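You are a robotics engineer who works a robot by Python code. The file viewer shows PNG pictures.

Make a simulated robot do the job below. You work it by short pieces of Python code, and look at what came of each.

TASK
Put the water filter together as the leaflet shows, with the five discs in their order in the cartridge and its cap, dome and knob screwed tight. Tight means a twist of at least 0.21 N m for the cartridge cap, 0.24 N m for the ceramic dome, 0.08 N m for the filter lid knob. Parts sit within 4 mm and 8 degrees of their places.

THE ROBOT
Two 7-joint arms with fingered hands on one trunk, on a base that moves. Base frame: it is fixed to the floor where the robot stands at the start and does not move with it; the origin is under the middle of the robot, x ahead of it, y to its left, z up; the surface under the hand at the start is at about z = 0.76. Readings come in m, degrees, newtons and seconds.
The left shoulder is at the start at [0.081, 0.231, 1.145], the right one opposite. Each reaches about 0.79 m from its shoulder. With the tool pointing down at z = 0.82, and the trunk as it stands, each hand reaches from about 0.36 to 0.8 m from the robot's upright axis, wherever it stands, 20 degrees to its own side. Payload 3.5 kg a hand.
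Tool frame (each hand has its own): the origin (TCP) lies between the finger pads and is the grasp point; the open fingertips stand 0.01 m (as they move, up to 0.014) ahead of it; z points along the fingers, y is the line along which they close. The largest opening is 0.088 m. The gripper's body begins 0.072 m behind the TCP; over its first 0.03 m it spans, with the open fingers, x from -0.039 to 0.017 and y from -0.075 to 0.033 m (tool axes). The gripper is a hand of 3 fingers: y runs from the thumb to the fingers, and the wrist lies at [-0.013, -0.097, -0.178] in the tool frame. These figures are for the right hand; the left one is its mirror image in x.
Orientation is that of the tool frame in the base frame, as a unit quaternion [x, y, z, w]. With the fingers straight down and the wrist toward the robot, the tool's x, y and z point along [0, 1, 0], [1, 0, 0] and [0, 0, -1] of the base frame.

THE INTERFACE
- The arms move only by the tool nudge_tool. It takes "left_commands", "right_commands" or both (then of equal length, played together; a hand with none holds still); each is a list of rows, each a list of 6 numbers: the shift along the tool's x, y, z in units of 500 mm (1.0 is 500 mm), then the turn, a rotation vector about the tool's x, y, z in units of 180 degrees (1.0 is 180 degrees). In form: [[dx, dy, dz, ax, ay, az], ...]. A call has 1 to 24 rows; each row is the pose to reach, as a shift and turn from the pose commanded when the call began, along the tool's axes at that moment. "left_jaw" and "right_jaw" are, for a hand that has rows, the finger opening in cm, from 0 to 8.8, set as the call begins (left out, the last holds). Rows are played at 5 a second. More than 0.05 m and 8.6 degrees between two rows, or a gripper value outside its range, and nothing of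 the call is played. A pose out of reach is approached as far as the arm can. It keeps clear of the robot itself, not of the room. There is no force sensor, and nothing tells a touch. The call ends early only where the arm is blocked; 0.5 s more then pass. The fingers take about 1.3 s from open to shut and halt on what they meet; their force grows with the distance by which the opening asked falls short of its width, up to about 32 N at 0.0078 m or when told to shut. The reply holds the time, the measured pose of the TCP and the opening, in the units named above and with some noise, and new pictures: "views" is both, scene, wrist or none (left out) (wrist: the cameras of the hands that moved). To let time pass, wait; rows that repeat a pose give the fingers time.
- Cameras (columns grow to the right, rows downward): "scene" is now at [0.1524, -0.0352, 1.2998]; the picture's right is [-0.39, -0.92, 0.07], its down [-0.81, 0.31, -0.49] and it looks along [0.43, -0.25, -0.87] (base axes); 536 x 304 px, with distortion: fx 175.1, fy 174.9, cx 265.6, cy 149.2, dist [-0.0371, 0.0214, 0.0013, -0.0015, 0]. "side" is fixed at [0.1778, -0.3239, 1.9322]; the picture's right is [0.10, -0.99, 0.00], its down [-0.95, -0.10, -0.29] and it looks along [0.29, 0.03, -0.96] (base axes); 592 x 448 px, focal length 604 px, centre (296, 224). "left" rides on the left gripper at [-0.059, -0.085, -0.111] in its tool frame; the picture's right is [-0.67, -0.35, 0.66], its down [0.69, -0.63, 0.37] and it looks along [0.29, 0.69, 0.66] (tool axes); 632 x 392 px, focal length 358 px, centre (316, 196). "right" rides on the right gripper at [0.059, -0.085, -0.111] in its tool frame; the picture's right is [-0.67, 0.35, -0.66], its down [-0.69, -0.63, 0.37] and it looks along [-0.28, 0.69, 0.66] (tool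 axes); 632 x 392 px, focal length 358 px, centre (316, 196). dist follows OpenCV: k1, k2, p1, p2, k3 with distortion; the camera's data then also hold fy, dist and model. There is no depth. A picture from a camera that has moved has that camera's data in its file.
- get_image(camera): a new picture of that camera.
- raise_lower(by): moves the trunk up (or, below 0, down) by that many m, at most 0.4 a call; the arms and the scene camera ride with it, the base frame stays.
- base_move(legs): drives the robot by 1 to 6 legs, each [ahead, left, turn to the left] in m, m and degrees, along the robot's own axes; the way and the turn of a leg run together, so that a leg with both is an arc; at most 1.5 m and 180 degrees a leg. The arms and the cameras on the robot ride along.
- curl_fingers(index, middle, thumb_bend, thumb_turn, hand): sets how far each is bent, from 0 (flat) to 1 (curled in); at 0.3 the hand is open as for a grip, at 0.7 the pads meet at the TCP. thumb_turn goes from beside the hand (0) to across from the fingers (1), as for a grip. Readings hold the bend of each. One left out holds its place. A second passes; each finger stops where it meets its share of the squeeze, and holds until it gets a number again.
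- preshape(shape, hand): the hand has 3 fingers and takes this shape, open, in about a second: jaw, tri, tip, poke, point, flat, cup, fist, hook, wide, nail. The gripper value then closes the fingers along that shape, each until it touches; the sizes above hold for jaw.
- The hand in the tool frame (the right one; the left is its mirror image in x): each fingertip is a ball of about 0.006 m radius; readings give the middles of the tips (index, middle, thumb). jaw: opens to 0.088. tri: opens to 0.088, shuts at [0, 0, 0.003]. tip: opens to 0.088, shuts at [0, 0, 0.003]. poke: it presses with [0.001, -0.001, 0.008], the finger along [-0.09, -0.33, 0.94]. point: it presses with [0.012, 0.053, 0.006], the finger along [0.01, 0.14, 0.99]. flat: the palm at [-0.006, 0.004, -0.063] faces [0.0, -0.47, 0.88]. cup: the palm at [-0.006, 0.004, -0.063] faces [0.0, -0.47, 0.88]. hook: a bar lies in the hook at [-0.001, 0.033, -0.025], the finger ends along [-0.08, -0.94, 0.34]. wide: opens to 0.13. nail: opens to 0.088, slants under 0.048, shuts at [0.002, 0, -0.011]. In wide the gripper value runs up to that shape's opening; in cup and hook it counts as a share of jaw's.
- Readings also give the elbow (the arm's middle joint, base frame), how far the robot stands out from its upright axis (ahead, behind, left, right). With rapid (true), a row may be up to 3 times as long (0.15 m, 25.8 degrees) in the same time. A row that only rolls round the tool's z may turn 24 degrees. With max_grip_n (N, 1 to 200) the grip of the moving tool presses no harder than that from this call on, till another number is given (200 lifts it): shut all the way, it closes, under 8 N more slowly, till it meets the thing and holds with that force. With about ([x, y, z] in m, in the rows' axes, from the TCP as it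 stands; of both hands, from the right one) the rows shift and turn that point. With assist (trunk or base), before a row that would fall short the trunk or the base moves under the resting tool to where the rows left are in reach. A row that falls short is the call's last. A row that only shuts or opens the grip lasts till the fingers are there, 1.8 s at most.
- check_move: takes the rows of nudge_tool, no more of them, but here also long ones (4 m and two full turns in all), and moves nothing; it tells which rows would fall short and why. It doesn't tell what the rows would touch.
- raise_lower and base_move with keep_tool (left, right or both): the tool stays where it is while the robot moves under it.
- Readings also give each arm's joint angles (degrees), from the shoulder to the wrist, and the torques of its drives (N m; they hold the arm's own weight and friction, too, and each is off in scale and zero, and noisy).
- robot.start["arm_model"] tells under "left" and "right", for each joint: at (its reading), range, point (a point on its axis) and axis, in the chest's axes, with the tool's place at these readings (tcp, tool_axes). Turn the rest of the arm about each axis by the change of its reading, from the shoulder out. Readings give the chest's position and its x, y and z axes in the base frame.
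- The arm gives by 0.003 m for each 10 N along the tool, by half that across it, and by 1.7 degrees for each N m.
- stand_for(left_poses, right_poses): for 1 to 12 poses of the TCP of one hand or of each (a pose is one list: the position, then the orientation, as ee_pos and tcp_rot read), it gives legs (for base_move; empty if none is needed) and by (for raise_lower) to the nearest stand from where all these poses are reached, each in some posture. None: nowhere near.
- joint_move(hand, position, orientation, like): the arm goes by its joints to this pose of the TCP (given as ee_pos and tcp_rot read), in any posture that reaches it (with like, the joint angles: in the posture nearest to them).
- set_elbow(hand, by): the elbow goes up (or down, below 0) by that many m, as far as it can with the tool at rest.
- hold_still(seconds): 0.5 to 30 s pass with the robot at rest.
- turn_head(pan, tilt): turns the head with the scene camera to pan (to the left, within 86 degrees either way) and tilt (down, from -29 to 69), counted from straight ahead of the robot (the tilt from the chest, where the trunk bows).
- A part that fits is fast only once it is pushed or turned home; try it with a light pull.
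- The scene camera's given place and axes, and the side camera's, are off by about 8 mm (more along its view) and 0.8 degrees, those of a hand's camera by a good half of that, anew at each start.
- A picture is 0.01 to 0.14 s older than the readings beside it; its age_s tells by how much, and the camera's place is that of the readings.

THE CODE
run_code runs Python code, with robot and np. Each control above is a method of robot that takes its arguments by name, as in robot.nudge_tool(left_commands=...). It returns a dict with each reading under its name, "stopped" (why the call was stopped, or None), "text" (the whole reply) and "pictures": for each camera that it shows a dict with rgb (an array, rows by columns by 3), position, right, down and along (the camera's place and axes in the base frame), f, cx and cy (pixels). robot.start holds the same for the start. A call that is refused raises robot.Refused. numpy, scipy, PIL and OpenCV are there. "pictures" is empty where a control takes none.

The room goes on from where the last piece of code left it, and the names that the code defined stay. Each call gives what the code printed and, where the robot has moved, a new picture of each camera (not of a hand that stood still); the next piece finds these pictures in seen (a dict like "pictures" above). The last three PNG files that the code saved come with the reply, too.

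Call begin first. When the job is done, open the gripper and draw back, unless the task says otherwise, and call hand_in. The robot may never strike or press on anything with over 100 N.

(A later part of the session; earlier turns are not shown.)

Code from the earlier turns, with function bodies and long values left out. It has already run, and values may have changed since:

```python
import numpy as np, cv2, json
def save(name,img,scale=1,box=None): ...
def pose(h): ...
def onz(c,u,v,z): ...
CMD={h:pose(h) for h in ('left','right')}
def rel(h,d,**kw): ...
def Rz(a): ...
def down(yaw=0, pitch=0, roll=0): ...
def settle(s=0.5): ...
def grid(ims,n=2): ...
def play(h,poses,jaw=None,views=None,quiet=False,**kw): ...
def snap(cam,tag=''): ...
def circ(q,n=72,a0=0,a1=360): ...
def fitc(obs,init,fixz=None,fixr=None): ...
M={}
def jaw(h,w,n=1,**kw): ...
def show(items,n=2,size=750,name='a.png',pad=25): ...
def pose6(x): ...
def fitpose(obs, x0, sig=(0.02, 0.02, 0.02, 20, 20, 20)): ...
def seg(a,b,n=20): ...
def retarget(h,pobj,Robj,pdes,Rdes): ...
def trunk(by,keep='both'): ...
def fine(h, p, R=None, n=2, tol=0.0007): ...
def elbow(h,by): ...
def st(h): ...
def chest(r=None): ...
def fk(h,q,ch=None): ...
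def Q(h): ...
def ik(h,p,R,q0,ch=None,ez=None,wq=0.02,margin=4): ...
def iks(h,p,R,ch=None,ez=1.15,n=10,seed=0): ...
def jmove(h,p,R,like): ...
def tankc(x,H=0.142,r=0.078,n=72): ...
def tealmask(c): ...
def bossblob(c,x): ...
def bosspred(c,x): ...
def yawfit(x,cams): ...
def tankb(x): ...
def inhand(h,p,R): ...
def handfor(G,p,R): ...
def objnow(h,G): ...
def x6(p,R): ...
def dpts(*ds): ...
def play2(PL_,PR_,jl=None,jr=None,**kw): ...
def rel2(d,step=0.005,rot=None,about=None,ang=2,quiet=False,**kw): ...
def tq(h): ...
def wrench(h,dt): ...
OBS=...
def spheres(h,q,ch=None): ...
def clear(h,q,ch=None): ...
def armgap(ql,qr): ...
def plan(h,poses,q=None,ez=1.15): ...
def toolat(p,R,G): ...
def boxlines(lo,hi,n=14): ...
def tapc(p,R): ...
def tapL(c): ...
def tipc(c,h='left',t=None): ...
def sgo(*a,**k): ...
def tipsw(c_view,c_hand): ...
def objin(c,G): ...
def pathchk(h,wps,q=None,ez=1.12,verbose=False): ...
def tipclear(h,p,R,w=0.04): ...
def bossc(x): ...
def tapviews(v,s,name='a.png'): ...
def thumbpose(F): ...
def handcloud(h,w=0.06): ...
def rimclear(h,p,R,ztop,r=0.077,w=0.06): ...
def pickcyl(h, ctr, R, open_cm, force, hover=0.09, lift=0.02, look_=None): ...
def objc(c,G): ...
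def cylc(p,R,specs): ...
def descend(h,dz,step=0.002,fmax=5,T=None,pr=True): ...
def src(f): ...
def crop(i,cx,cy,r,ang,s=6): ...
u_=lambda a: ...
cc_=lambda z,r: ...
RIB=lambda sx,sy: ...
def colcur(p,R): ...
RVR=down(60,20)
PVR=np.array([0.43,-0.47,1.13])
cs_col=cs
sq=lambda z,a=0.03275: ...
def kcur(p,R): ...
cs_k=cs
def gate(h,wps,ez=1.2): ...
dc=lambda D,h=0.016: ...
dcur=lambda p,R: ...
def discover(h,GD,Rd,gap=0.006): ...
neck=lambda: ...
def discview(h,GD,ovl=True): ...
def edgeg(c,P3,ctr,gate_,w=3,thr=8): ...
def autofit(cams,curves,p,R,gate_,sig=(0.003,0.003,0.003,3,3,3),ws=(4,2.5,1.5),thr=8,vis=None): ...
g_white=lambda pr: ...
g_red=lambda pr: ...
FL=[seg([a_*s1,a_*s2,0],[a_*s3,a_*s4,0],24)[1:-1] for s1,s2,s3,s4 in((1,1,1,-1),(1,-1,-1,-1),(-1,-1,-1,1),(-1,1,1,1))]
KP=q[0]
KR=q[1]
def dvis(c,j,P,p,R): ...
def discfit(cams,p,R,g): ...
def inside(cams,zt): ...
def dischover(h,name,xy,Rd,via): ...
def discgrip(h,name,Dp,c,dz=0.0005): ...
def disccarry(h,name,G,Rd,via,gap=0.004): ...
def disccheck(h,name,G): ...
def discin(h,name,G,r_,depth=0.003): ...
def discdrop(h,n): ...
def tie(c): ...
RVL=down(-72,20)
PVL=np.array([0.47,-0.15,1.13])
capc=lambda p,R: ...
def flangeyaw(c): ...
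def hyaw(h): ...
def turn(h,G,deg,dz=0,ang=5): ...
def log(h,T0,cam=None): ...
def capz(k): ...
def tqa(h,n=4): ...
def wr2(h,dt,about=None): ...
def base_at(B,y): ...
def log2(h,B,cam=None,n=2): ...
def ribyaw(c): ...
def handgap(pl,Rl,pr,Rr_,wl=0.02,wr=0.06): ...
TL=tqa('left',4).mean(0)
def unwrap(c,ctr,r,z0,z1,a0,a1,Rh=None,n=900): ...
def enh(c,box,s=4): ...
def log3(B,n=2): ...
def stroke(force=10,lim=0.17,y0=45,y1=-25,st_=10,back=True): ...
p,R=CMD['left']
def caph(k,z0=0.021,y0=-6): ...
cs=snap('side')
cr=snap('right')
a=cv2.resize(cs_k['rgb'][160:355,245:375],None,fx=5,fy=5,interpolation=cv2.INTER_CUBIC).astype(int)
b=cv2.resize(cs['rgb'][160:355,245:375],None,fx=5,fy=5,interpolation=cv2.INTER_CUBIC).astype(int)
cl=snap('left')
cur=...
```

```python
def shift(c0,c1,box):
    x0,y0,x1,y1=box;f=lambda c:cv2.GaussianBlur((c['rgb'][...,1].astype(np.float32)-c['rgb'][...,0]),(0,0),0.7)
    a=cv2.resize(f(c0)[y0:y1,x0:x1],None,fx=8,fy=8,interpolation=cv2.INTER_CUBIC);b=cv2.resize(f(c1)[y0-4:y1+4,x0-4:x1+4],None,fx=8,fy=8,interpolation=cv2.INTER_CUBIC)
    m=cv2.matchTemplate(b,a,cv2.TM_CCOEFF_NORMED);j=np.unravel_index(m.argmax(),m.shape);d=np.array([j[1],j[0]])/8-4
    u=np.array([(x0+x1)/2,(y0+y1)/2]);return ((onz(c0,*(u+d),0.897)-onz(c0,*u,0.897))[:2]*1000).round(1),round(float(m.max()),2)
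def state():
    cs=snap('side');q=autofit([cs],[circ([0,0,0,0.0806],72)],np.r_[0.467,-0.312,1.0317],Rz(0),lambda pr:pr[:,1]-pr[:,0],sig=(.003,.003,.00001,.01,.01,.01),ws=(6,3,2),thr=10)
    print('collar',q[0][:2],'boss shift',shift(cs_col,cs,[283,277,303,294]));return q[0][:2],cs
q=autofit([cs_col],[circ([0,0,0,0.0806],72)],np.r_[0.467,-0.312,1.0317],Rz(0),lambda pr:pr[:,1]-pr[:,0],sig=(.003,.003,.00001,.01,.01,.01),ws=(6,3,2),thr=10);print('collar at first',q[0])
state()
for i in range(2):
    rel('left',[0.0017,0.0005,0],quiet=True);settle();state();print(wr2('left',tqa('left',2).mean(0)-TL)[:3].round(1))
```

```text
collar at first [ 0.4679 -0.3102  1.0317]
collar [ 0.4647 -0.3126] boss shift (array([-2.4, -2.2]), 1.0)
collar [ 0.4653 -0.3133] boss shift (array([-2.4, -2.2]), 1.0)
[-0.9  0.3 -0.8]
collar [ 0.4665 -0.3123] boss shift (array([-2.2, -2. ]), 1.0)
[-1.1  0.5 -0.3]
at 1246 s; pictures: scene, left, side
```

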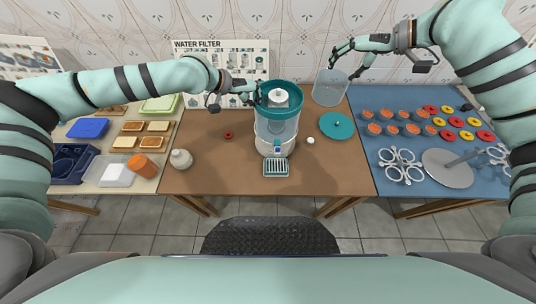

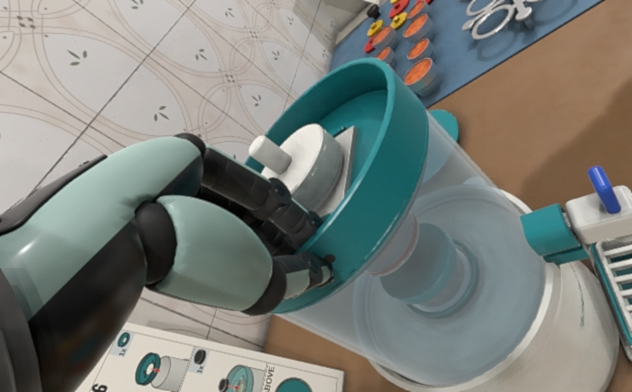

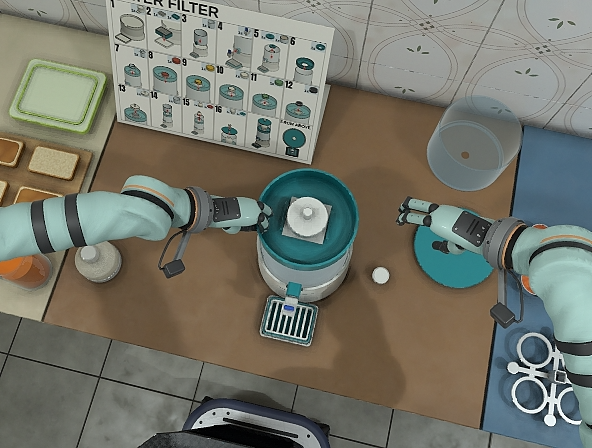

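```python
for i in range(3):
    rel('left',[0.0012,0.001,0],quiet=True);settle();p_,cs=state();print(wr2('left',tqa('left',2).mean(0)-TL)[:3].round(1),caph(snap('right'),y0=-1))
    if shift(cs_col,cs,[283,277,303,294])[0][0]>-0.7: break
show([(cs,cur)],n=1,size=900,pad=12,name='c.png')
```

```text
collar [ 0.4667 -0.3111] boss shift (array([-2.2, -2. ]), 1.0)
[-1.6  0.7 -0.8] (-8.6, array([ 0.4668, -0.3138,  1.0096]), [9, 22, 22, 3])
collar [ 0.4671 -0.3102] boss shift (array([-2.1, -1.1]), 1.0)
[-2.   0.   0.6] (-8.9, array([ 0.467 , -0.3127,  1.0087]), [9, 22, 22, 3])
collar [ 0.4677 -0.3095] boss shift (array([-1.4,  0.5]), 1.0)
[-1.2 -0.9 -0.8] (-9.6, array([ 0.4675, -0.312 ,  1.0088]), [9, 22, 22, 3])
at 1251 s; pictures: scene, left, side, c.png
```

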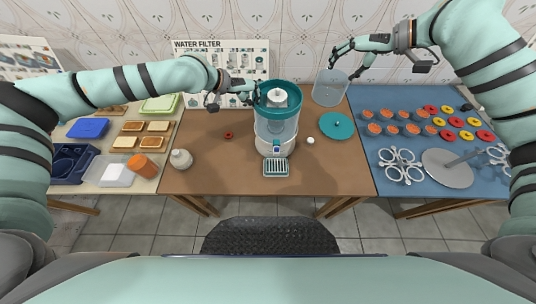

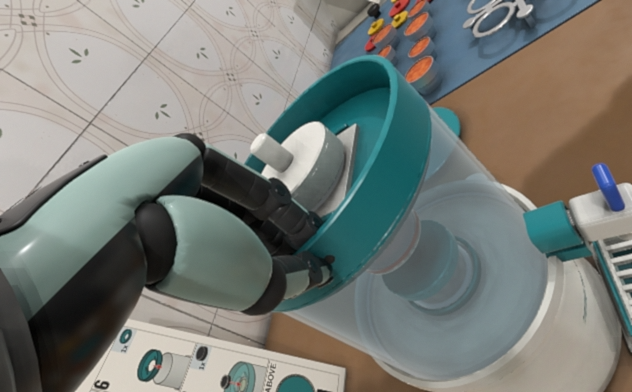

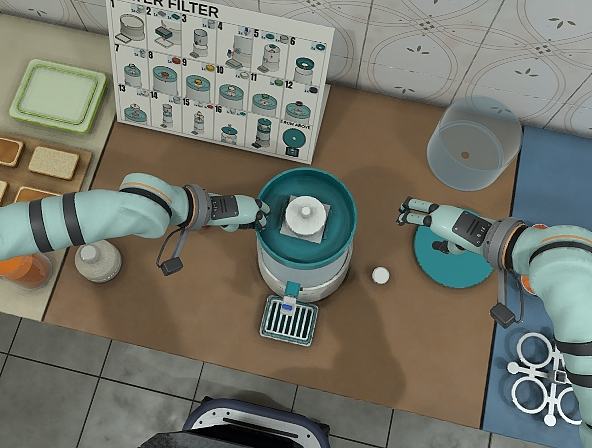

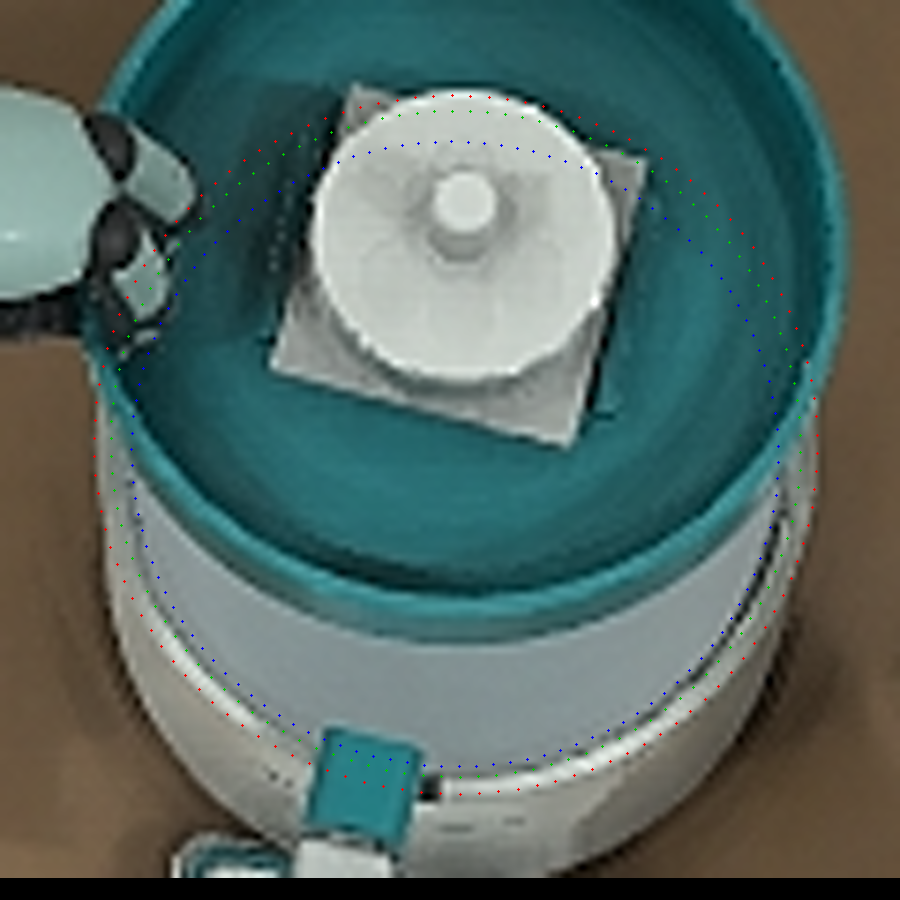

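```python
p,R=CMD['left'];a=np.r_[0.4677,-0.3100,p[2]]+(CMD['left'][0]-pose('left')[0])*[1,1,0]
play('left',[(a+Rz(i).apply(p-a)+np.array([0.0015,-0.0012,0])*i/4,Rz(i)*R) for i in range(1,5)]);settle();state();print(caph(snap('right'),y0=0))
jaw('left',2.6,n=3);state()
rel('left',[0,0,0.035],step=0.008,quiet=True);gate('left',[(PVL,RVL)]);sgo('left',PVL,RVL);settle()
p_,cs=state();cr=snap('right');cl=snap('left');print(caph(cr,y0=0),caph(cl,y0=0),caph(cs,y0=0))
save('b.png',grid([ribyaw(cr),ribyaw(cs),ribyaw(cl)],3))
```

```text
collar [ 0.4667 -0.311 ] boss shift (array([-1.3, -0.1]), 1.0)
(-7.8, array([ 0.4667, -0.3124,  1.0086]), [9, 22, 21, 3])
collar [ 0.4667 -0.311 ] boss shift (array([-1.3,  0.1]), 1.0)
left gate err 0.0 j4 103 107 end [ 62.  65. -43. 103. 119. -57.  -7.]
left p [ 0.4681 -0.1506  1.1321] err [-1.9 -0.6  2.1] [ 0.2  0.3 -0. ] w 0.0269 elb [0.24 0.22 1.25]
collar [ 0.4667 -0.3109] boss shift (array([-1.5,  0.1]), 1.0)
(-7.8, array([ 0.467 , -0.3126,  1.0087]), [9, 22, 22, 3]) (-8.0, array([ 0.466 , -0.308 ,  1.0107]), [8, 5, 22, 22]) (-7.8, array([ 0.4683, -0.3111,  1.0087]), [10, 20, 22, 22])
at 1259 s; pictures: scene, left, side, b.png
```

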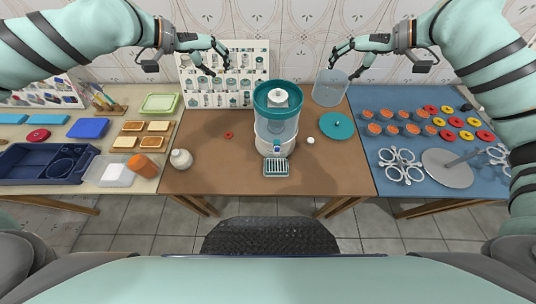

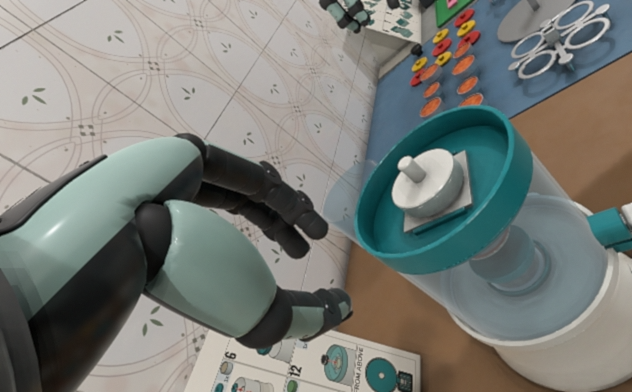

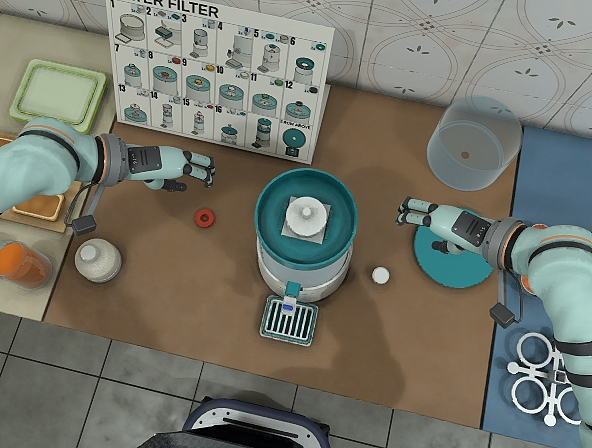

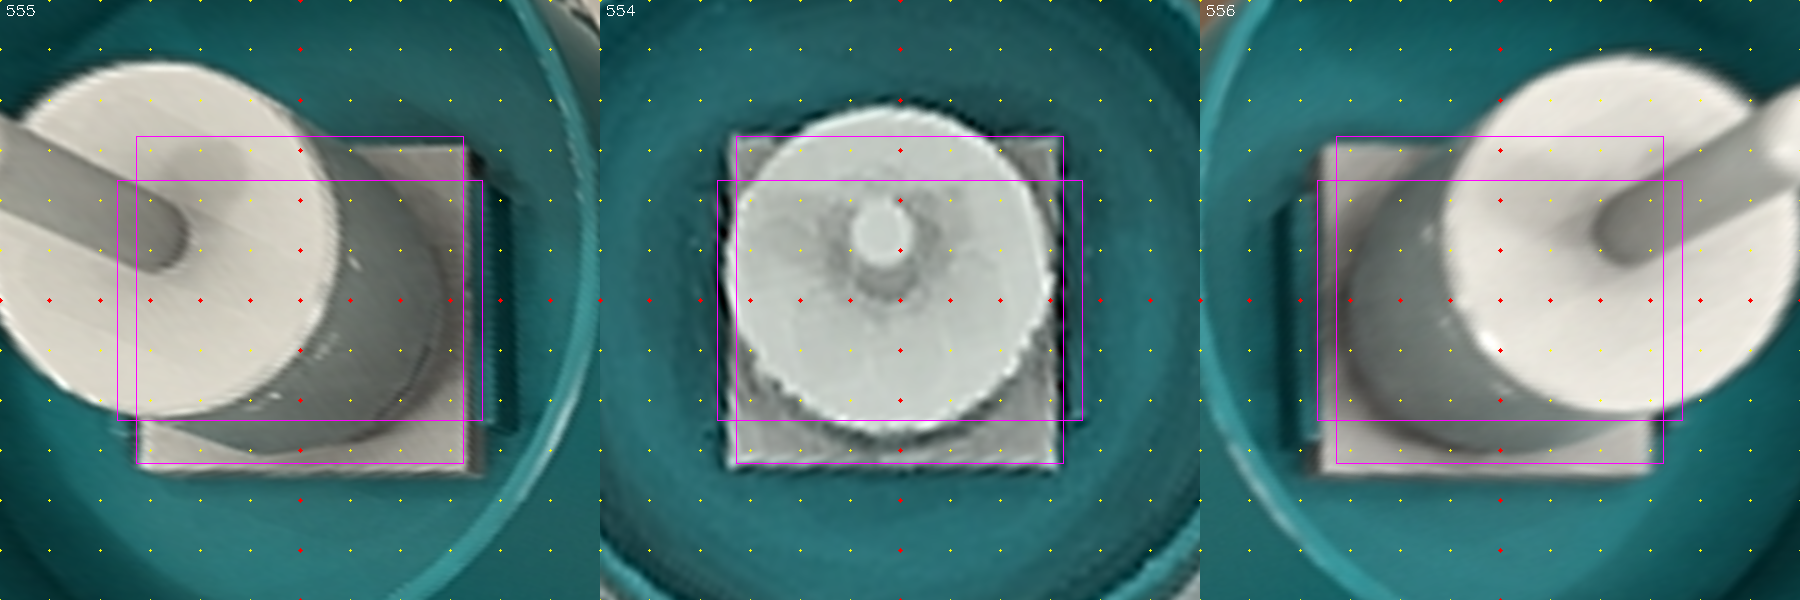

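```python
STEM=np.array([0.4683,-0.3111,1.0289]);cs_cap=cs;cr_cap=cr;cl_cap=cl
OBS['filter'][3]=1.055
UT=M['ut_top'];Ru=down(-12,17)
sgo('right',[0.50,-0.56,1.02],down(20,17),jaw=3.0)
trunk(-0.08);st('left');st('right')
pv=np.array([0.60,-0.66,0.93])
gate('right',[(pv,Ru),([0.642,-0.61,0.92],Ru),([0.642,-0.61,0.815],Ru)])
sgo('right',pv,Ru);settle();ca=snap('right');cs=snap('side')
cur=[circ([0.720,-0.627,0.873,0.0795]),circ([0.720,-0.627,0.767,0.0795]),circ([0.720,-0.627,0.767,0.008],24)]
show([(ca,cur),(cs,cur)],n=2,size=900,pad=15,name='c.png')
```

```text
right p [ 0.4997 -0.5635  1.0199] err [-0.3 -3.5 -0.1] [-0.1  0.3 -0.1] w 0.0319 elb [ 0.09 -0.71  1.11]
[] None [-0.0306, -0.2216, 1.1397] [-0.215, 0.24] [0.63, 0.248, 0.539, 0.567]
left p [ 0.4674 -0.1507  1.1332] err [-2.6 -0.7  3.2] [ 0.3  0.2 -0. ] w 0.0269 elb [0.26 0.22 1.21]
right p [ 0.499  -0.5638  1.0185] err [-1.  -3.8 -1.5] [-0.2  0.1 -0.1] w 0.0319 elb [ 0.11 -0.73  1.08]
right gate err 0.0 j4 53 101 end [  95.   39. -137.   53.   25.  -16.  135.]
right p [ 0.6001 -0.6635  0.9283] err [ 0.1 -3.5 -1.7] [-0.4 -0.1  0. ] w 0.0319 elb [ 0.17 -0.71  1.09]
at 1267 s; pictures: scene, right, side, c.png
```

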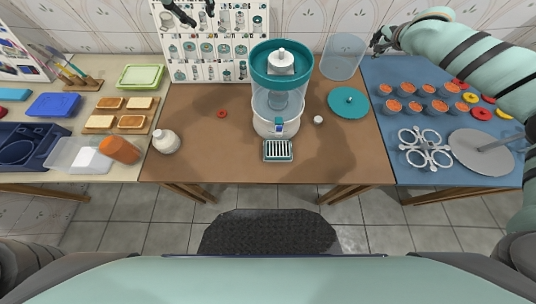

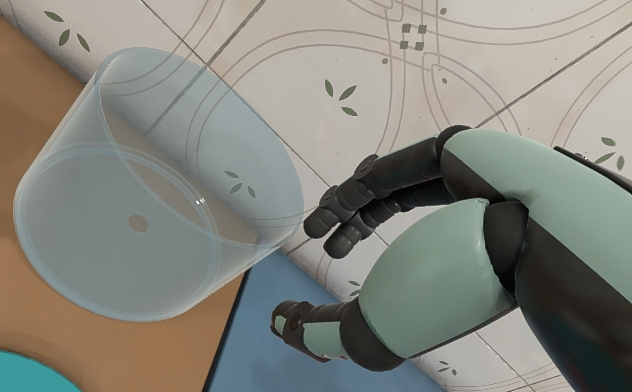

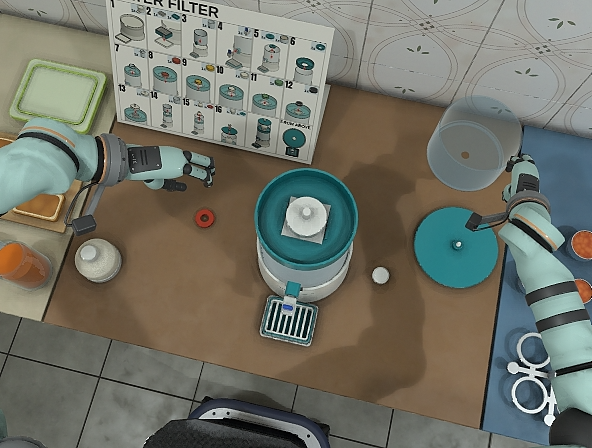

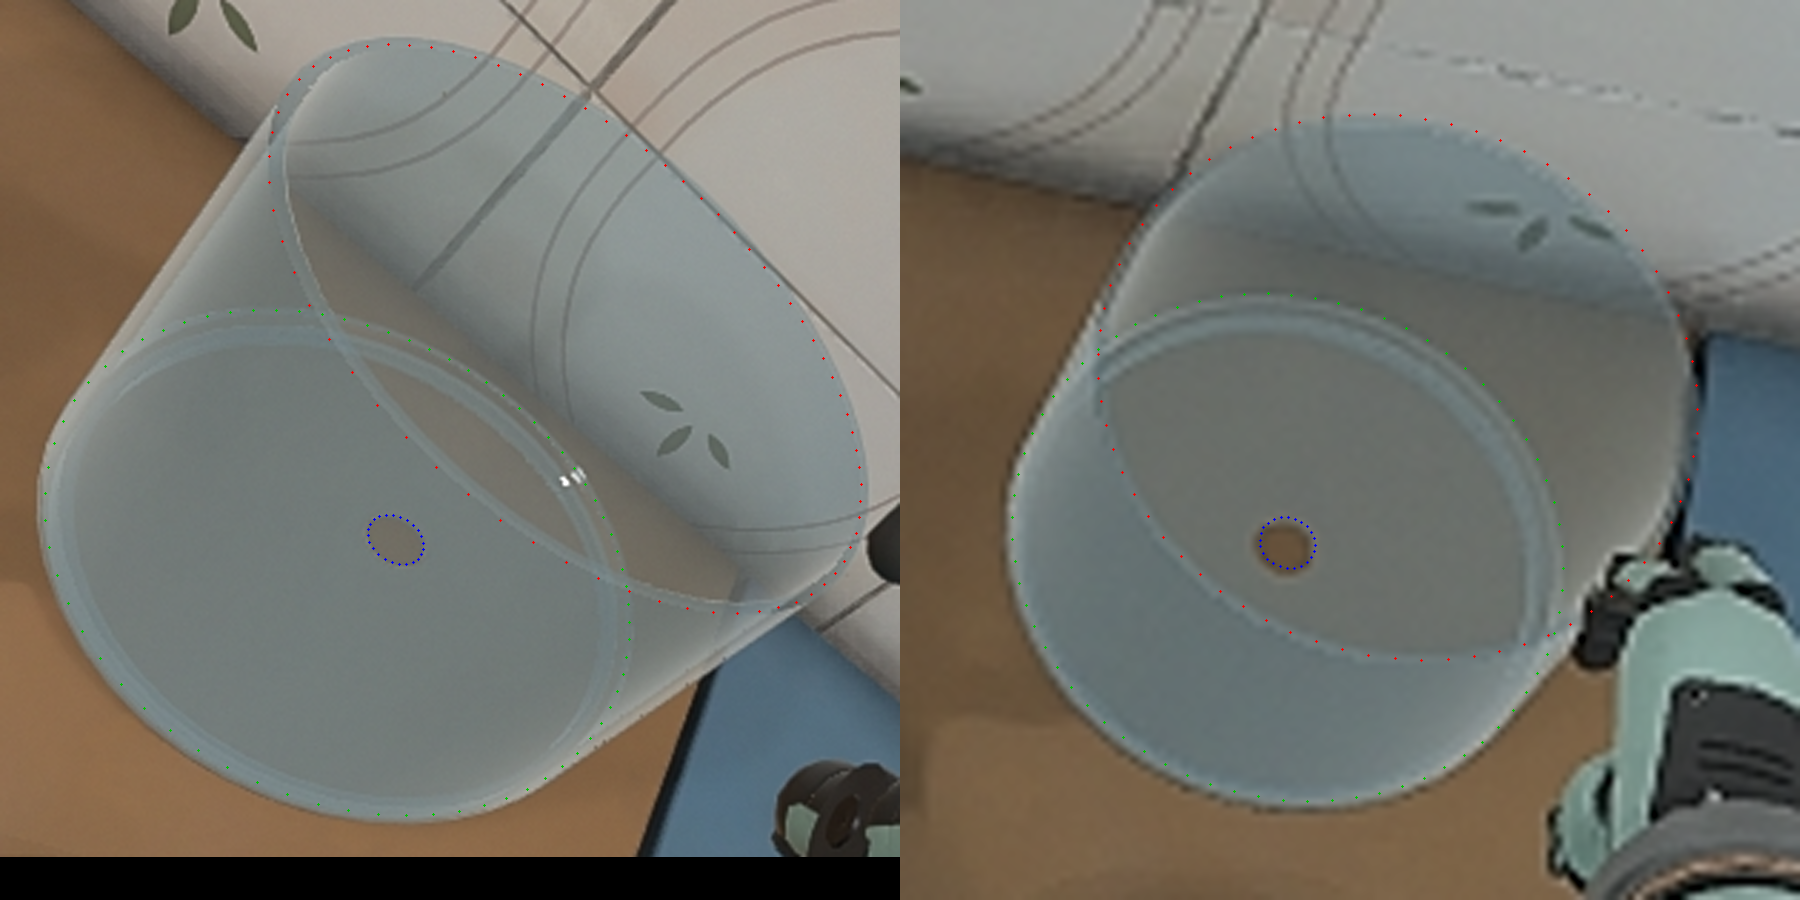

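```python
qt=fitc(dpts((400,37),(300,68),(268,170),(300,300),(400,432),(540,545),(700,612),(800,605),(868,490),(820,330),(700,188),(560,83),(1370,113),(1200,168),(1095,330),(1150,520),(1300,635),(1450,660),(1697,390),(1620,225)),np.array([0.72,-0.627,0.873,0.08]));print(qt)
qb=fitc(dpts((38,490),(75,640),(200,762),(400,823),(520,797),(632,620),(560,450),(400,335),(230,311),(1006,520),(1060,700),(1300,809),(1450,770),(1565,580),(1450,355),(1270,293)),np.array([0.72,-0.627,0.767,0.08]));print(qb)
qh=fitc(dpts((368,535),(395,514),(425,545),(400,566),(1254,545),(1285,520),(1313,548),(1285,575)),np.array([0.72,-0.627,0.767,0.008]));print(qh)
UC=(qt[0][:2]+qb[0][:2])/2;UTOP=qt[0][2]
PU=np.r_[UC,UTOP-0.056]-0.079*u_(-12)
sgo('right',PU+[0,0,0.085],Ru,jaw=3.4);c=fine('right',PU+[0,0,0.085]);print(c['tips'])
t=c['tool'][0]+c['tool'][1].apply(c['tips']);print(np.hypot(*(t[:,:2]-UC).T))
```

```text
(array([ 0.7179, -0.6268,  0.8757,  0.0801]), 0.6290394206741301)
(array([ 0.7194, -0.6271,  0.7666,  0.0806]), 0.2959737231920616)
(array([ 0.7171, -0.6267,  0.7703,  0.0083]), 0.21860560450926947)
right p [ 0.641  -0.613   0.9021] err [-0.4 -2.5 -2.6] [-0.4  0.1  0. ] w 0.0352 elb [ 0.21 -0.66  1.07]
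fine right [ 0.6407 -0.6098  0.9053] [-0.7  0.7  0.6]
[[0.007, 0.0238, 0.0034], [-0.0066, 0.0234, 0.0033], [-0.0003, -0.0241, 0.0026]]
[0.0566 0.0568 0.1021]
at 1271 s; pictures: scene, right, side
```

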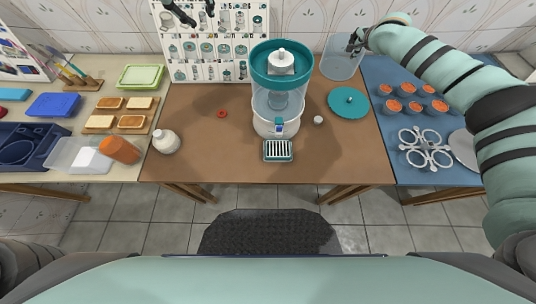

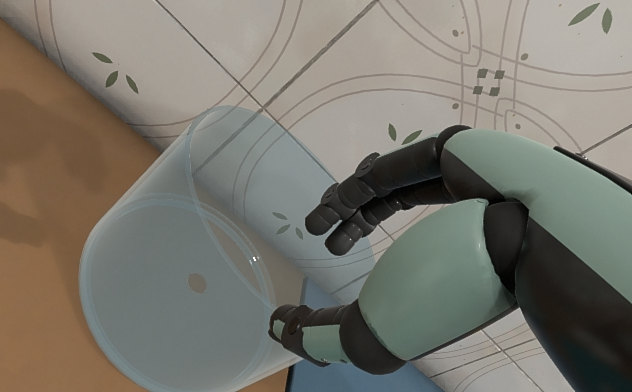

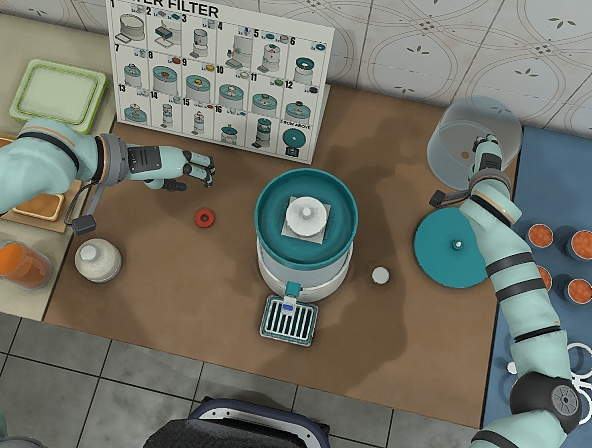

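```python
rel('right',[0,0,-0.068],step=0.012);settle();T0=tq('right')
print(descend('right',0.018,0.003,3,T0));settle();c0=snap('right');print(c0['tool'][0])
jaw('right',1.4,n=2);jaw('right',0,max_grip_n=32);settle();st('right');c1=snap('right');print(c1['tips'])
UL=dict(top=cc_(0.108,0.0803),bot=cc_(0,0.0805),hole=cc_(0.003,0.0083),sp=cc_(-0.008,0.075))
ucur=lambda p,R:[p+R.apply(v[::5] if k!='hole' else v[::15]) for k,v in UL.items()]
p0=np.r_[0.7187,-0.627,0.767];pc,Rc=c0['tool'];GU=(Rc.inv().apply(p0-pc),Rc.inv())
rel('right',[0,0,0.02],step=0.005);settle();c=snap('right');cs=snap('side')
show([(c1,ucur(*objc(c1,GU)),[60,0,460,392]),(c,ucur(*objc(c,GU)),[60,0,460,392]),(cs,ucur(*objc(c,GU)))],n=2,size=900,pad=15,name='c.png')
```

```text
right p [ 0.6419 -0.6115  0.8378] err [-0.6 -4.2 -1.2] [-0.4  0.1  0.1] w 0.0352 elb [ 0.22 -0.64  1.04]
0.836 [-1.7 -4.2 -1.5] [ 1.1 -0.6 -0.3]
0.833 [-1.3 -2.6 -0.9] [ 1.4 -0.5 -0.6]
0.83 [ 0.2 -3.4 -1.5] [ 2.3 -0.9 -1. ]
0.827 [-1.  -3.4 -0.5] [ 2.6 -0.5 -0.8]
0.824 [-0.8 -2.4 -0.2] [ 0.8 -0.6 -0.2]
0.821 [-0.8 -3.6 -0.2] [-1.8 -0.2  1.3]
False
[ 0.6412 -0.6097  0.8201]
right p [ 0.6415 -0.6106  0.8212] err [-1.  -3.3  0.2] [-0.1  0.4  0. ] w 0.0026 elb [ 0.22 -0.64  1.03]
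[[0.003, 0.006, 0.0021], [-0.0078, 0.0027, 0.002], [0.0018, -0.0026, 0.001]]
right p [ 0.6405 -0.6091  0.8409] err [-2.  -1.8 -0.1] [-0.1  0.4  0. ] w 0.0019 elb [ 0.22 -0.65  1.04]
at 1283 s; pictures: scene, right, side, c.png
```

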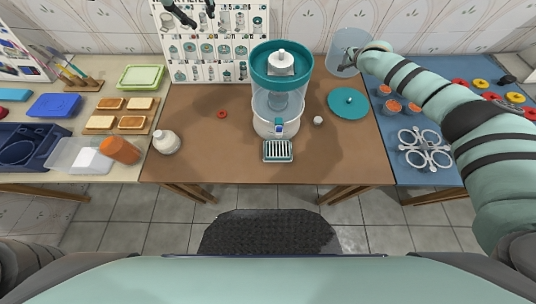

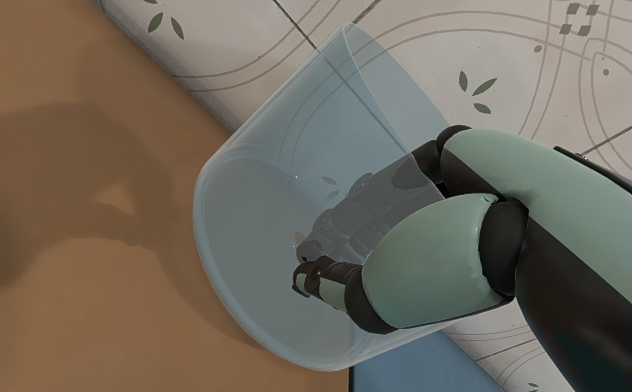

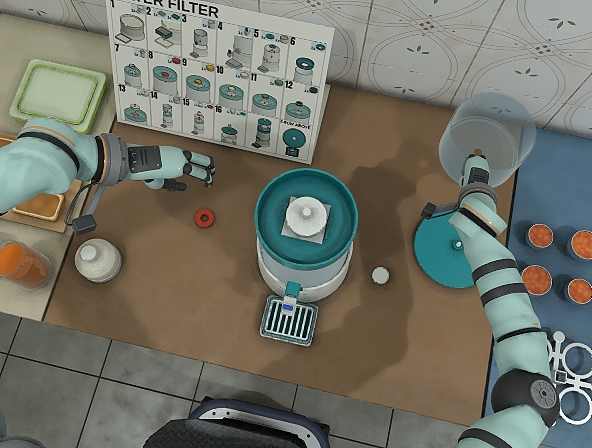

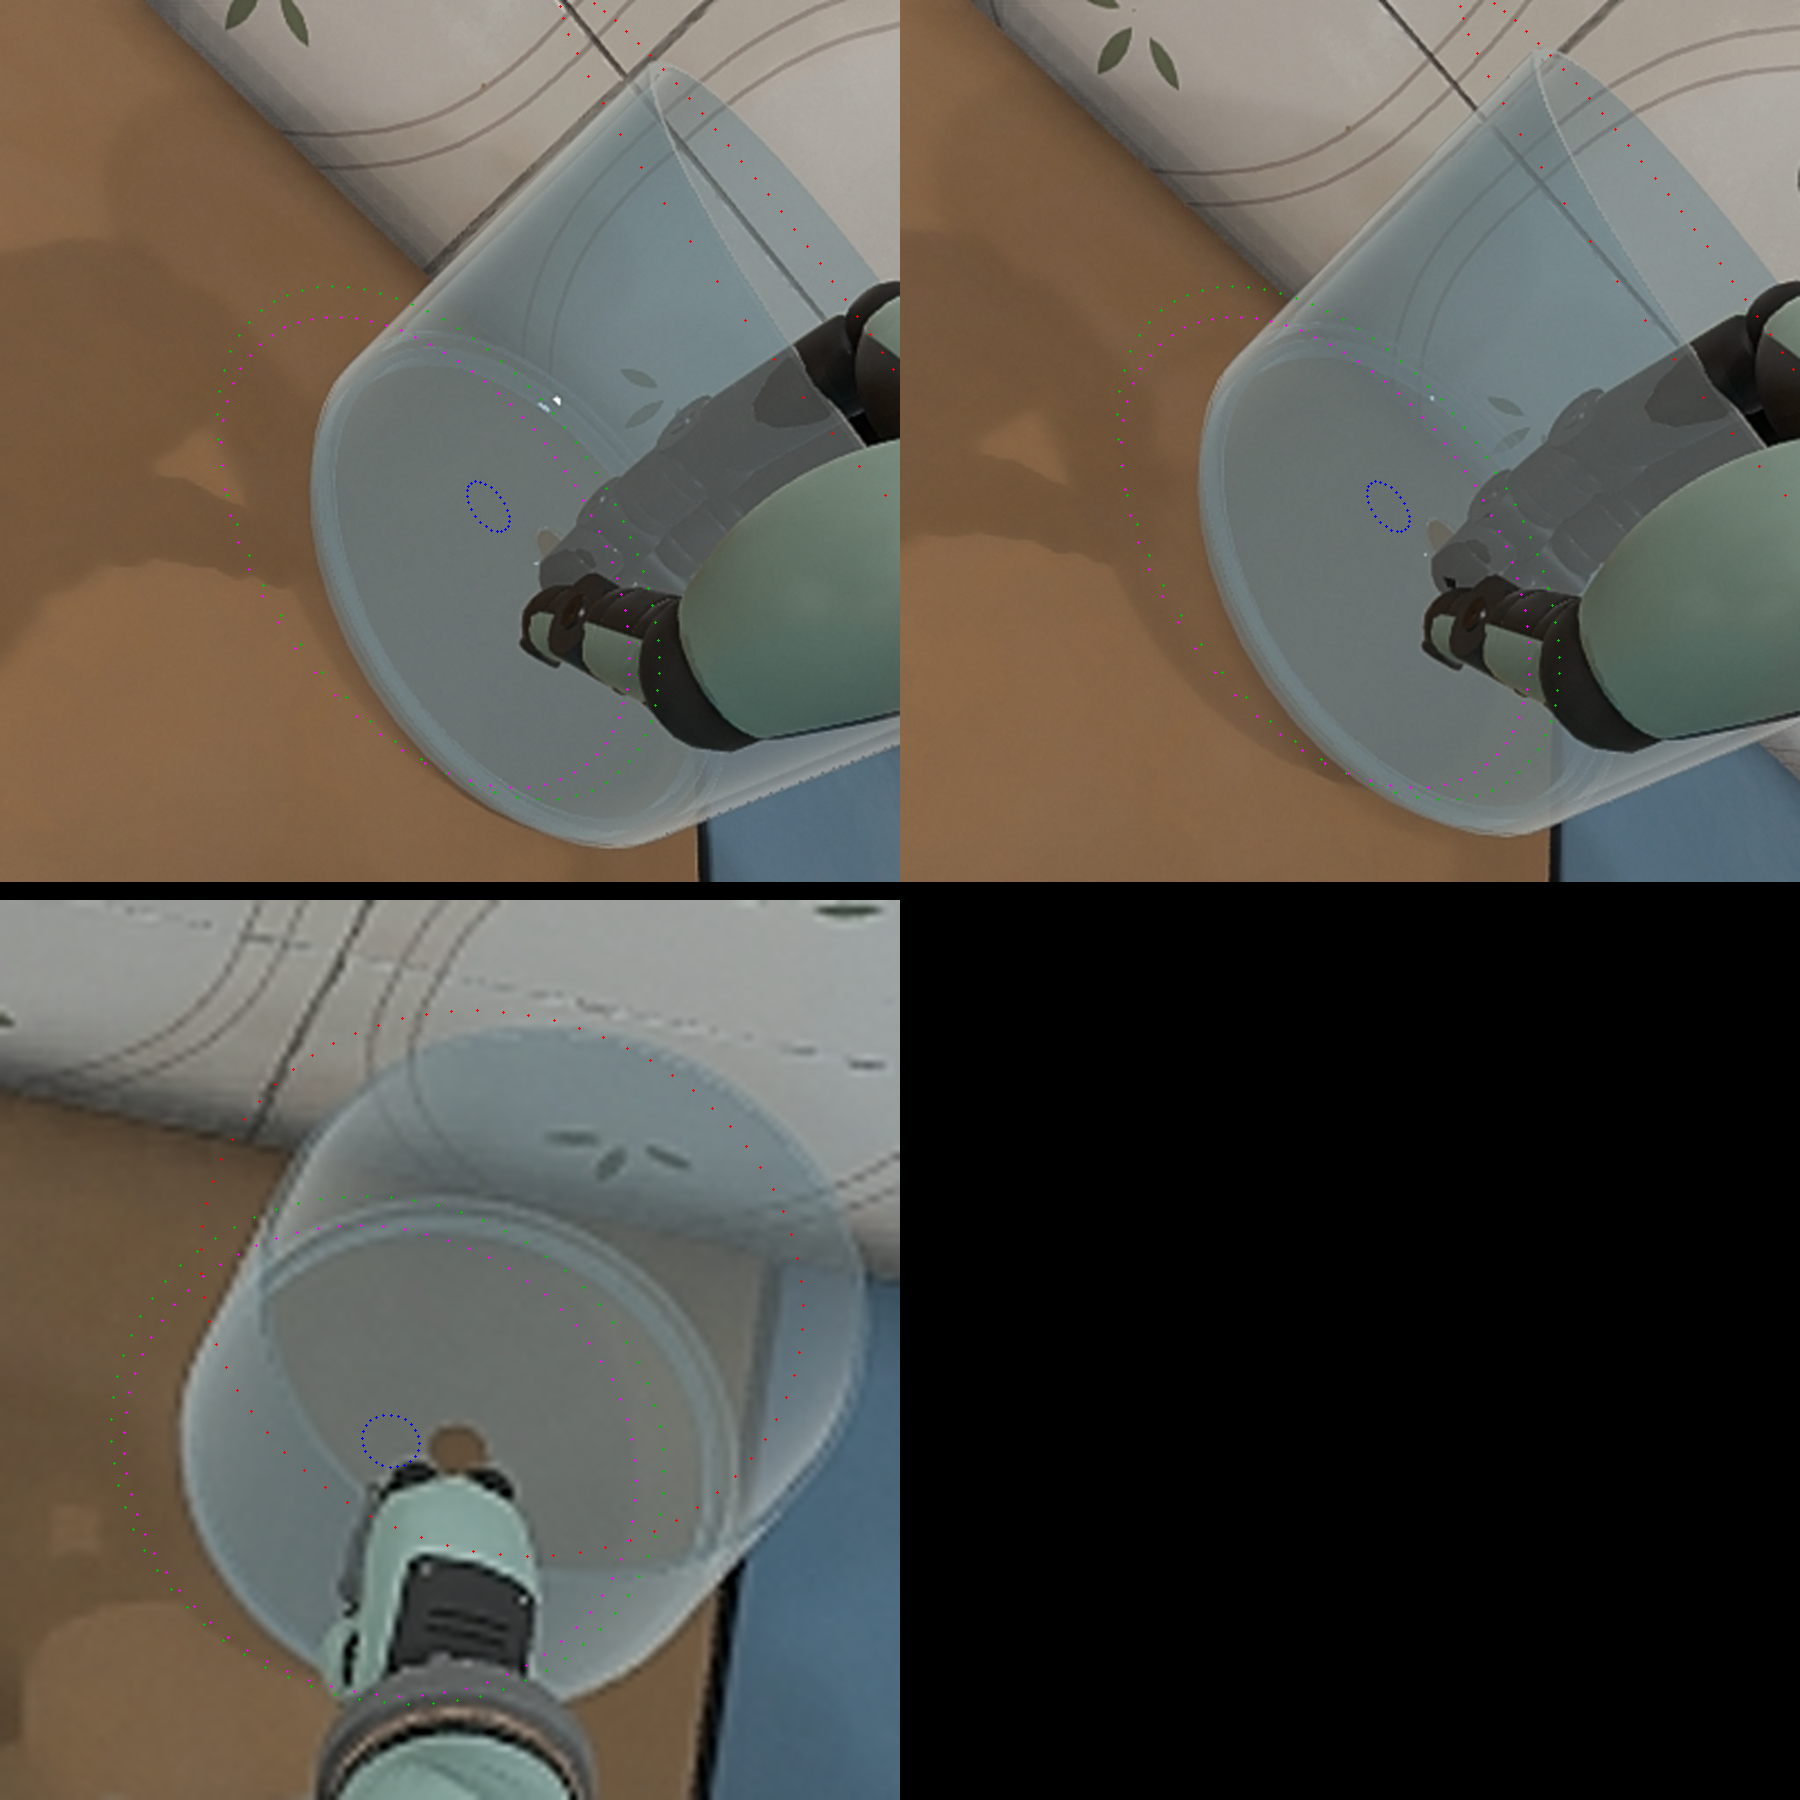

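```python
obs=[(UL['top'],[(1550,52),(1535,70),(1580,200),(1690,345),(1650,120),(1770,265),(560,1025),(400,1067),(260,1270),(300,1430),(600,1570),(865,1300),(780,1115),(830,1450)]),
(UL['bot'],[(1199,480),(1215,390),(1240,630),(1370,785),(1500,836),(1320,322),(181,1430),(230,1580),(738,1470),(640,1275),(440,1195)]),(UL['hole'],[(429,1450),(457,1425),(486,1448),(1428,532),(1437,520)])]
x,res=fitpose(obs,np.array([0.714,-0.646,0.787,0,0,0]),sig=(.02,.02,.01,10,10,.1));print(x,res)
p,R=pose6(x);pc,Rc=c['tool'];GU=(Rc.inv().apply(p-pc),Rc.inv()*R);print(GU[0])
show([(c,ucur(p,R),[60,0,460,392]),(cs,ucur(p,R))],n=2,size=800,pad=15,name='c.png')
UP=np.r_[STEM[:2],1.0312]
for yw in (85,95,105):
    ph,Rh=handfor(GU,UP,Rz(yw));print(yw,ph,np.degrees(np.arctan2(*(ph-UP)[1::-1])))
```

```text
[ 0.7138 -0.6464  0.7942 -2.2472 -2.0407  0.    ] [ 4.1  1.2 -4.7  1.5 -1.4 -0.4  0.1  0.8 -0.3 -0.6  2.1  1.6  0.1  1.6  0.5  1.7 -1.  -0.1  1.2  0.1 -0.3  0.6  1.2  1.2 -0.4 -1.2  0.3  1.3 -2.4  0.9]
[-0.0209  0.0629  0.0674]
85 [ 0.4269 -0.3795  1.0816] -121.20450189148757
95 [ 0.4394 -0.3856  1.0816] -111.20450189148758
105 [ 0.4528 -0.3895  1.0816] -101.20450189148754
at 1283 s; pictures: c.png
```

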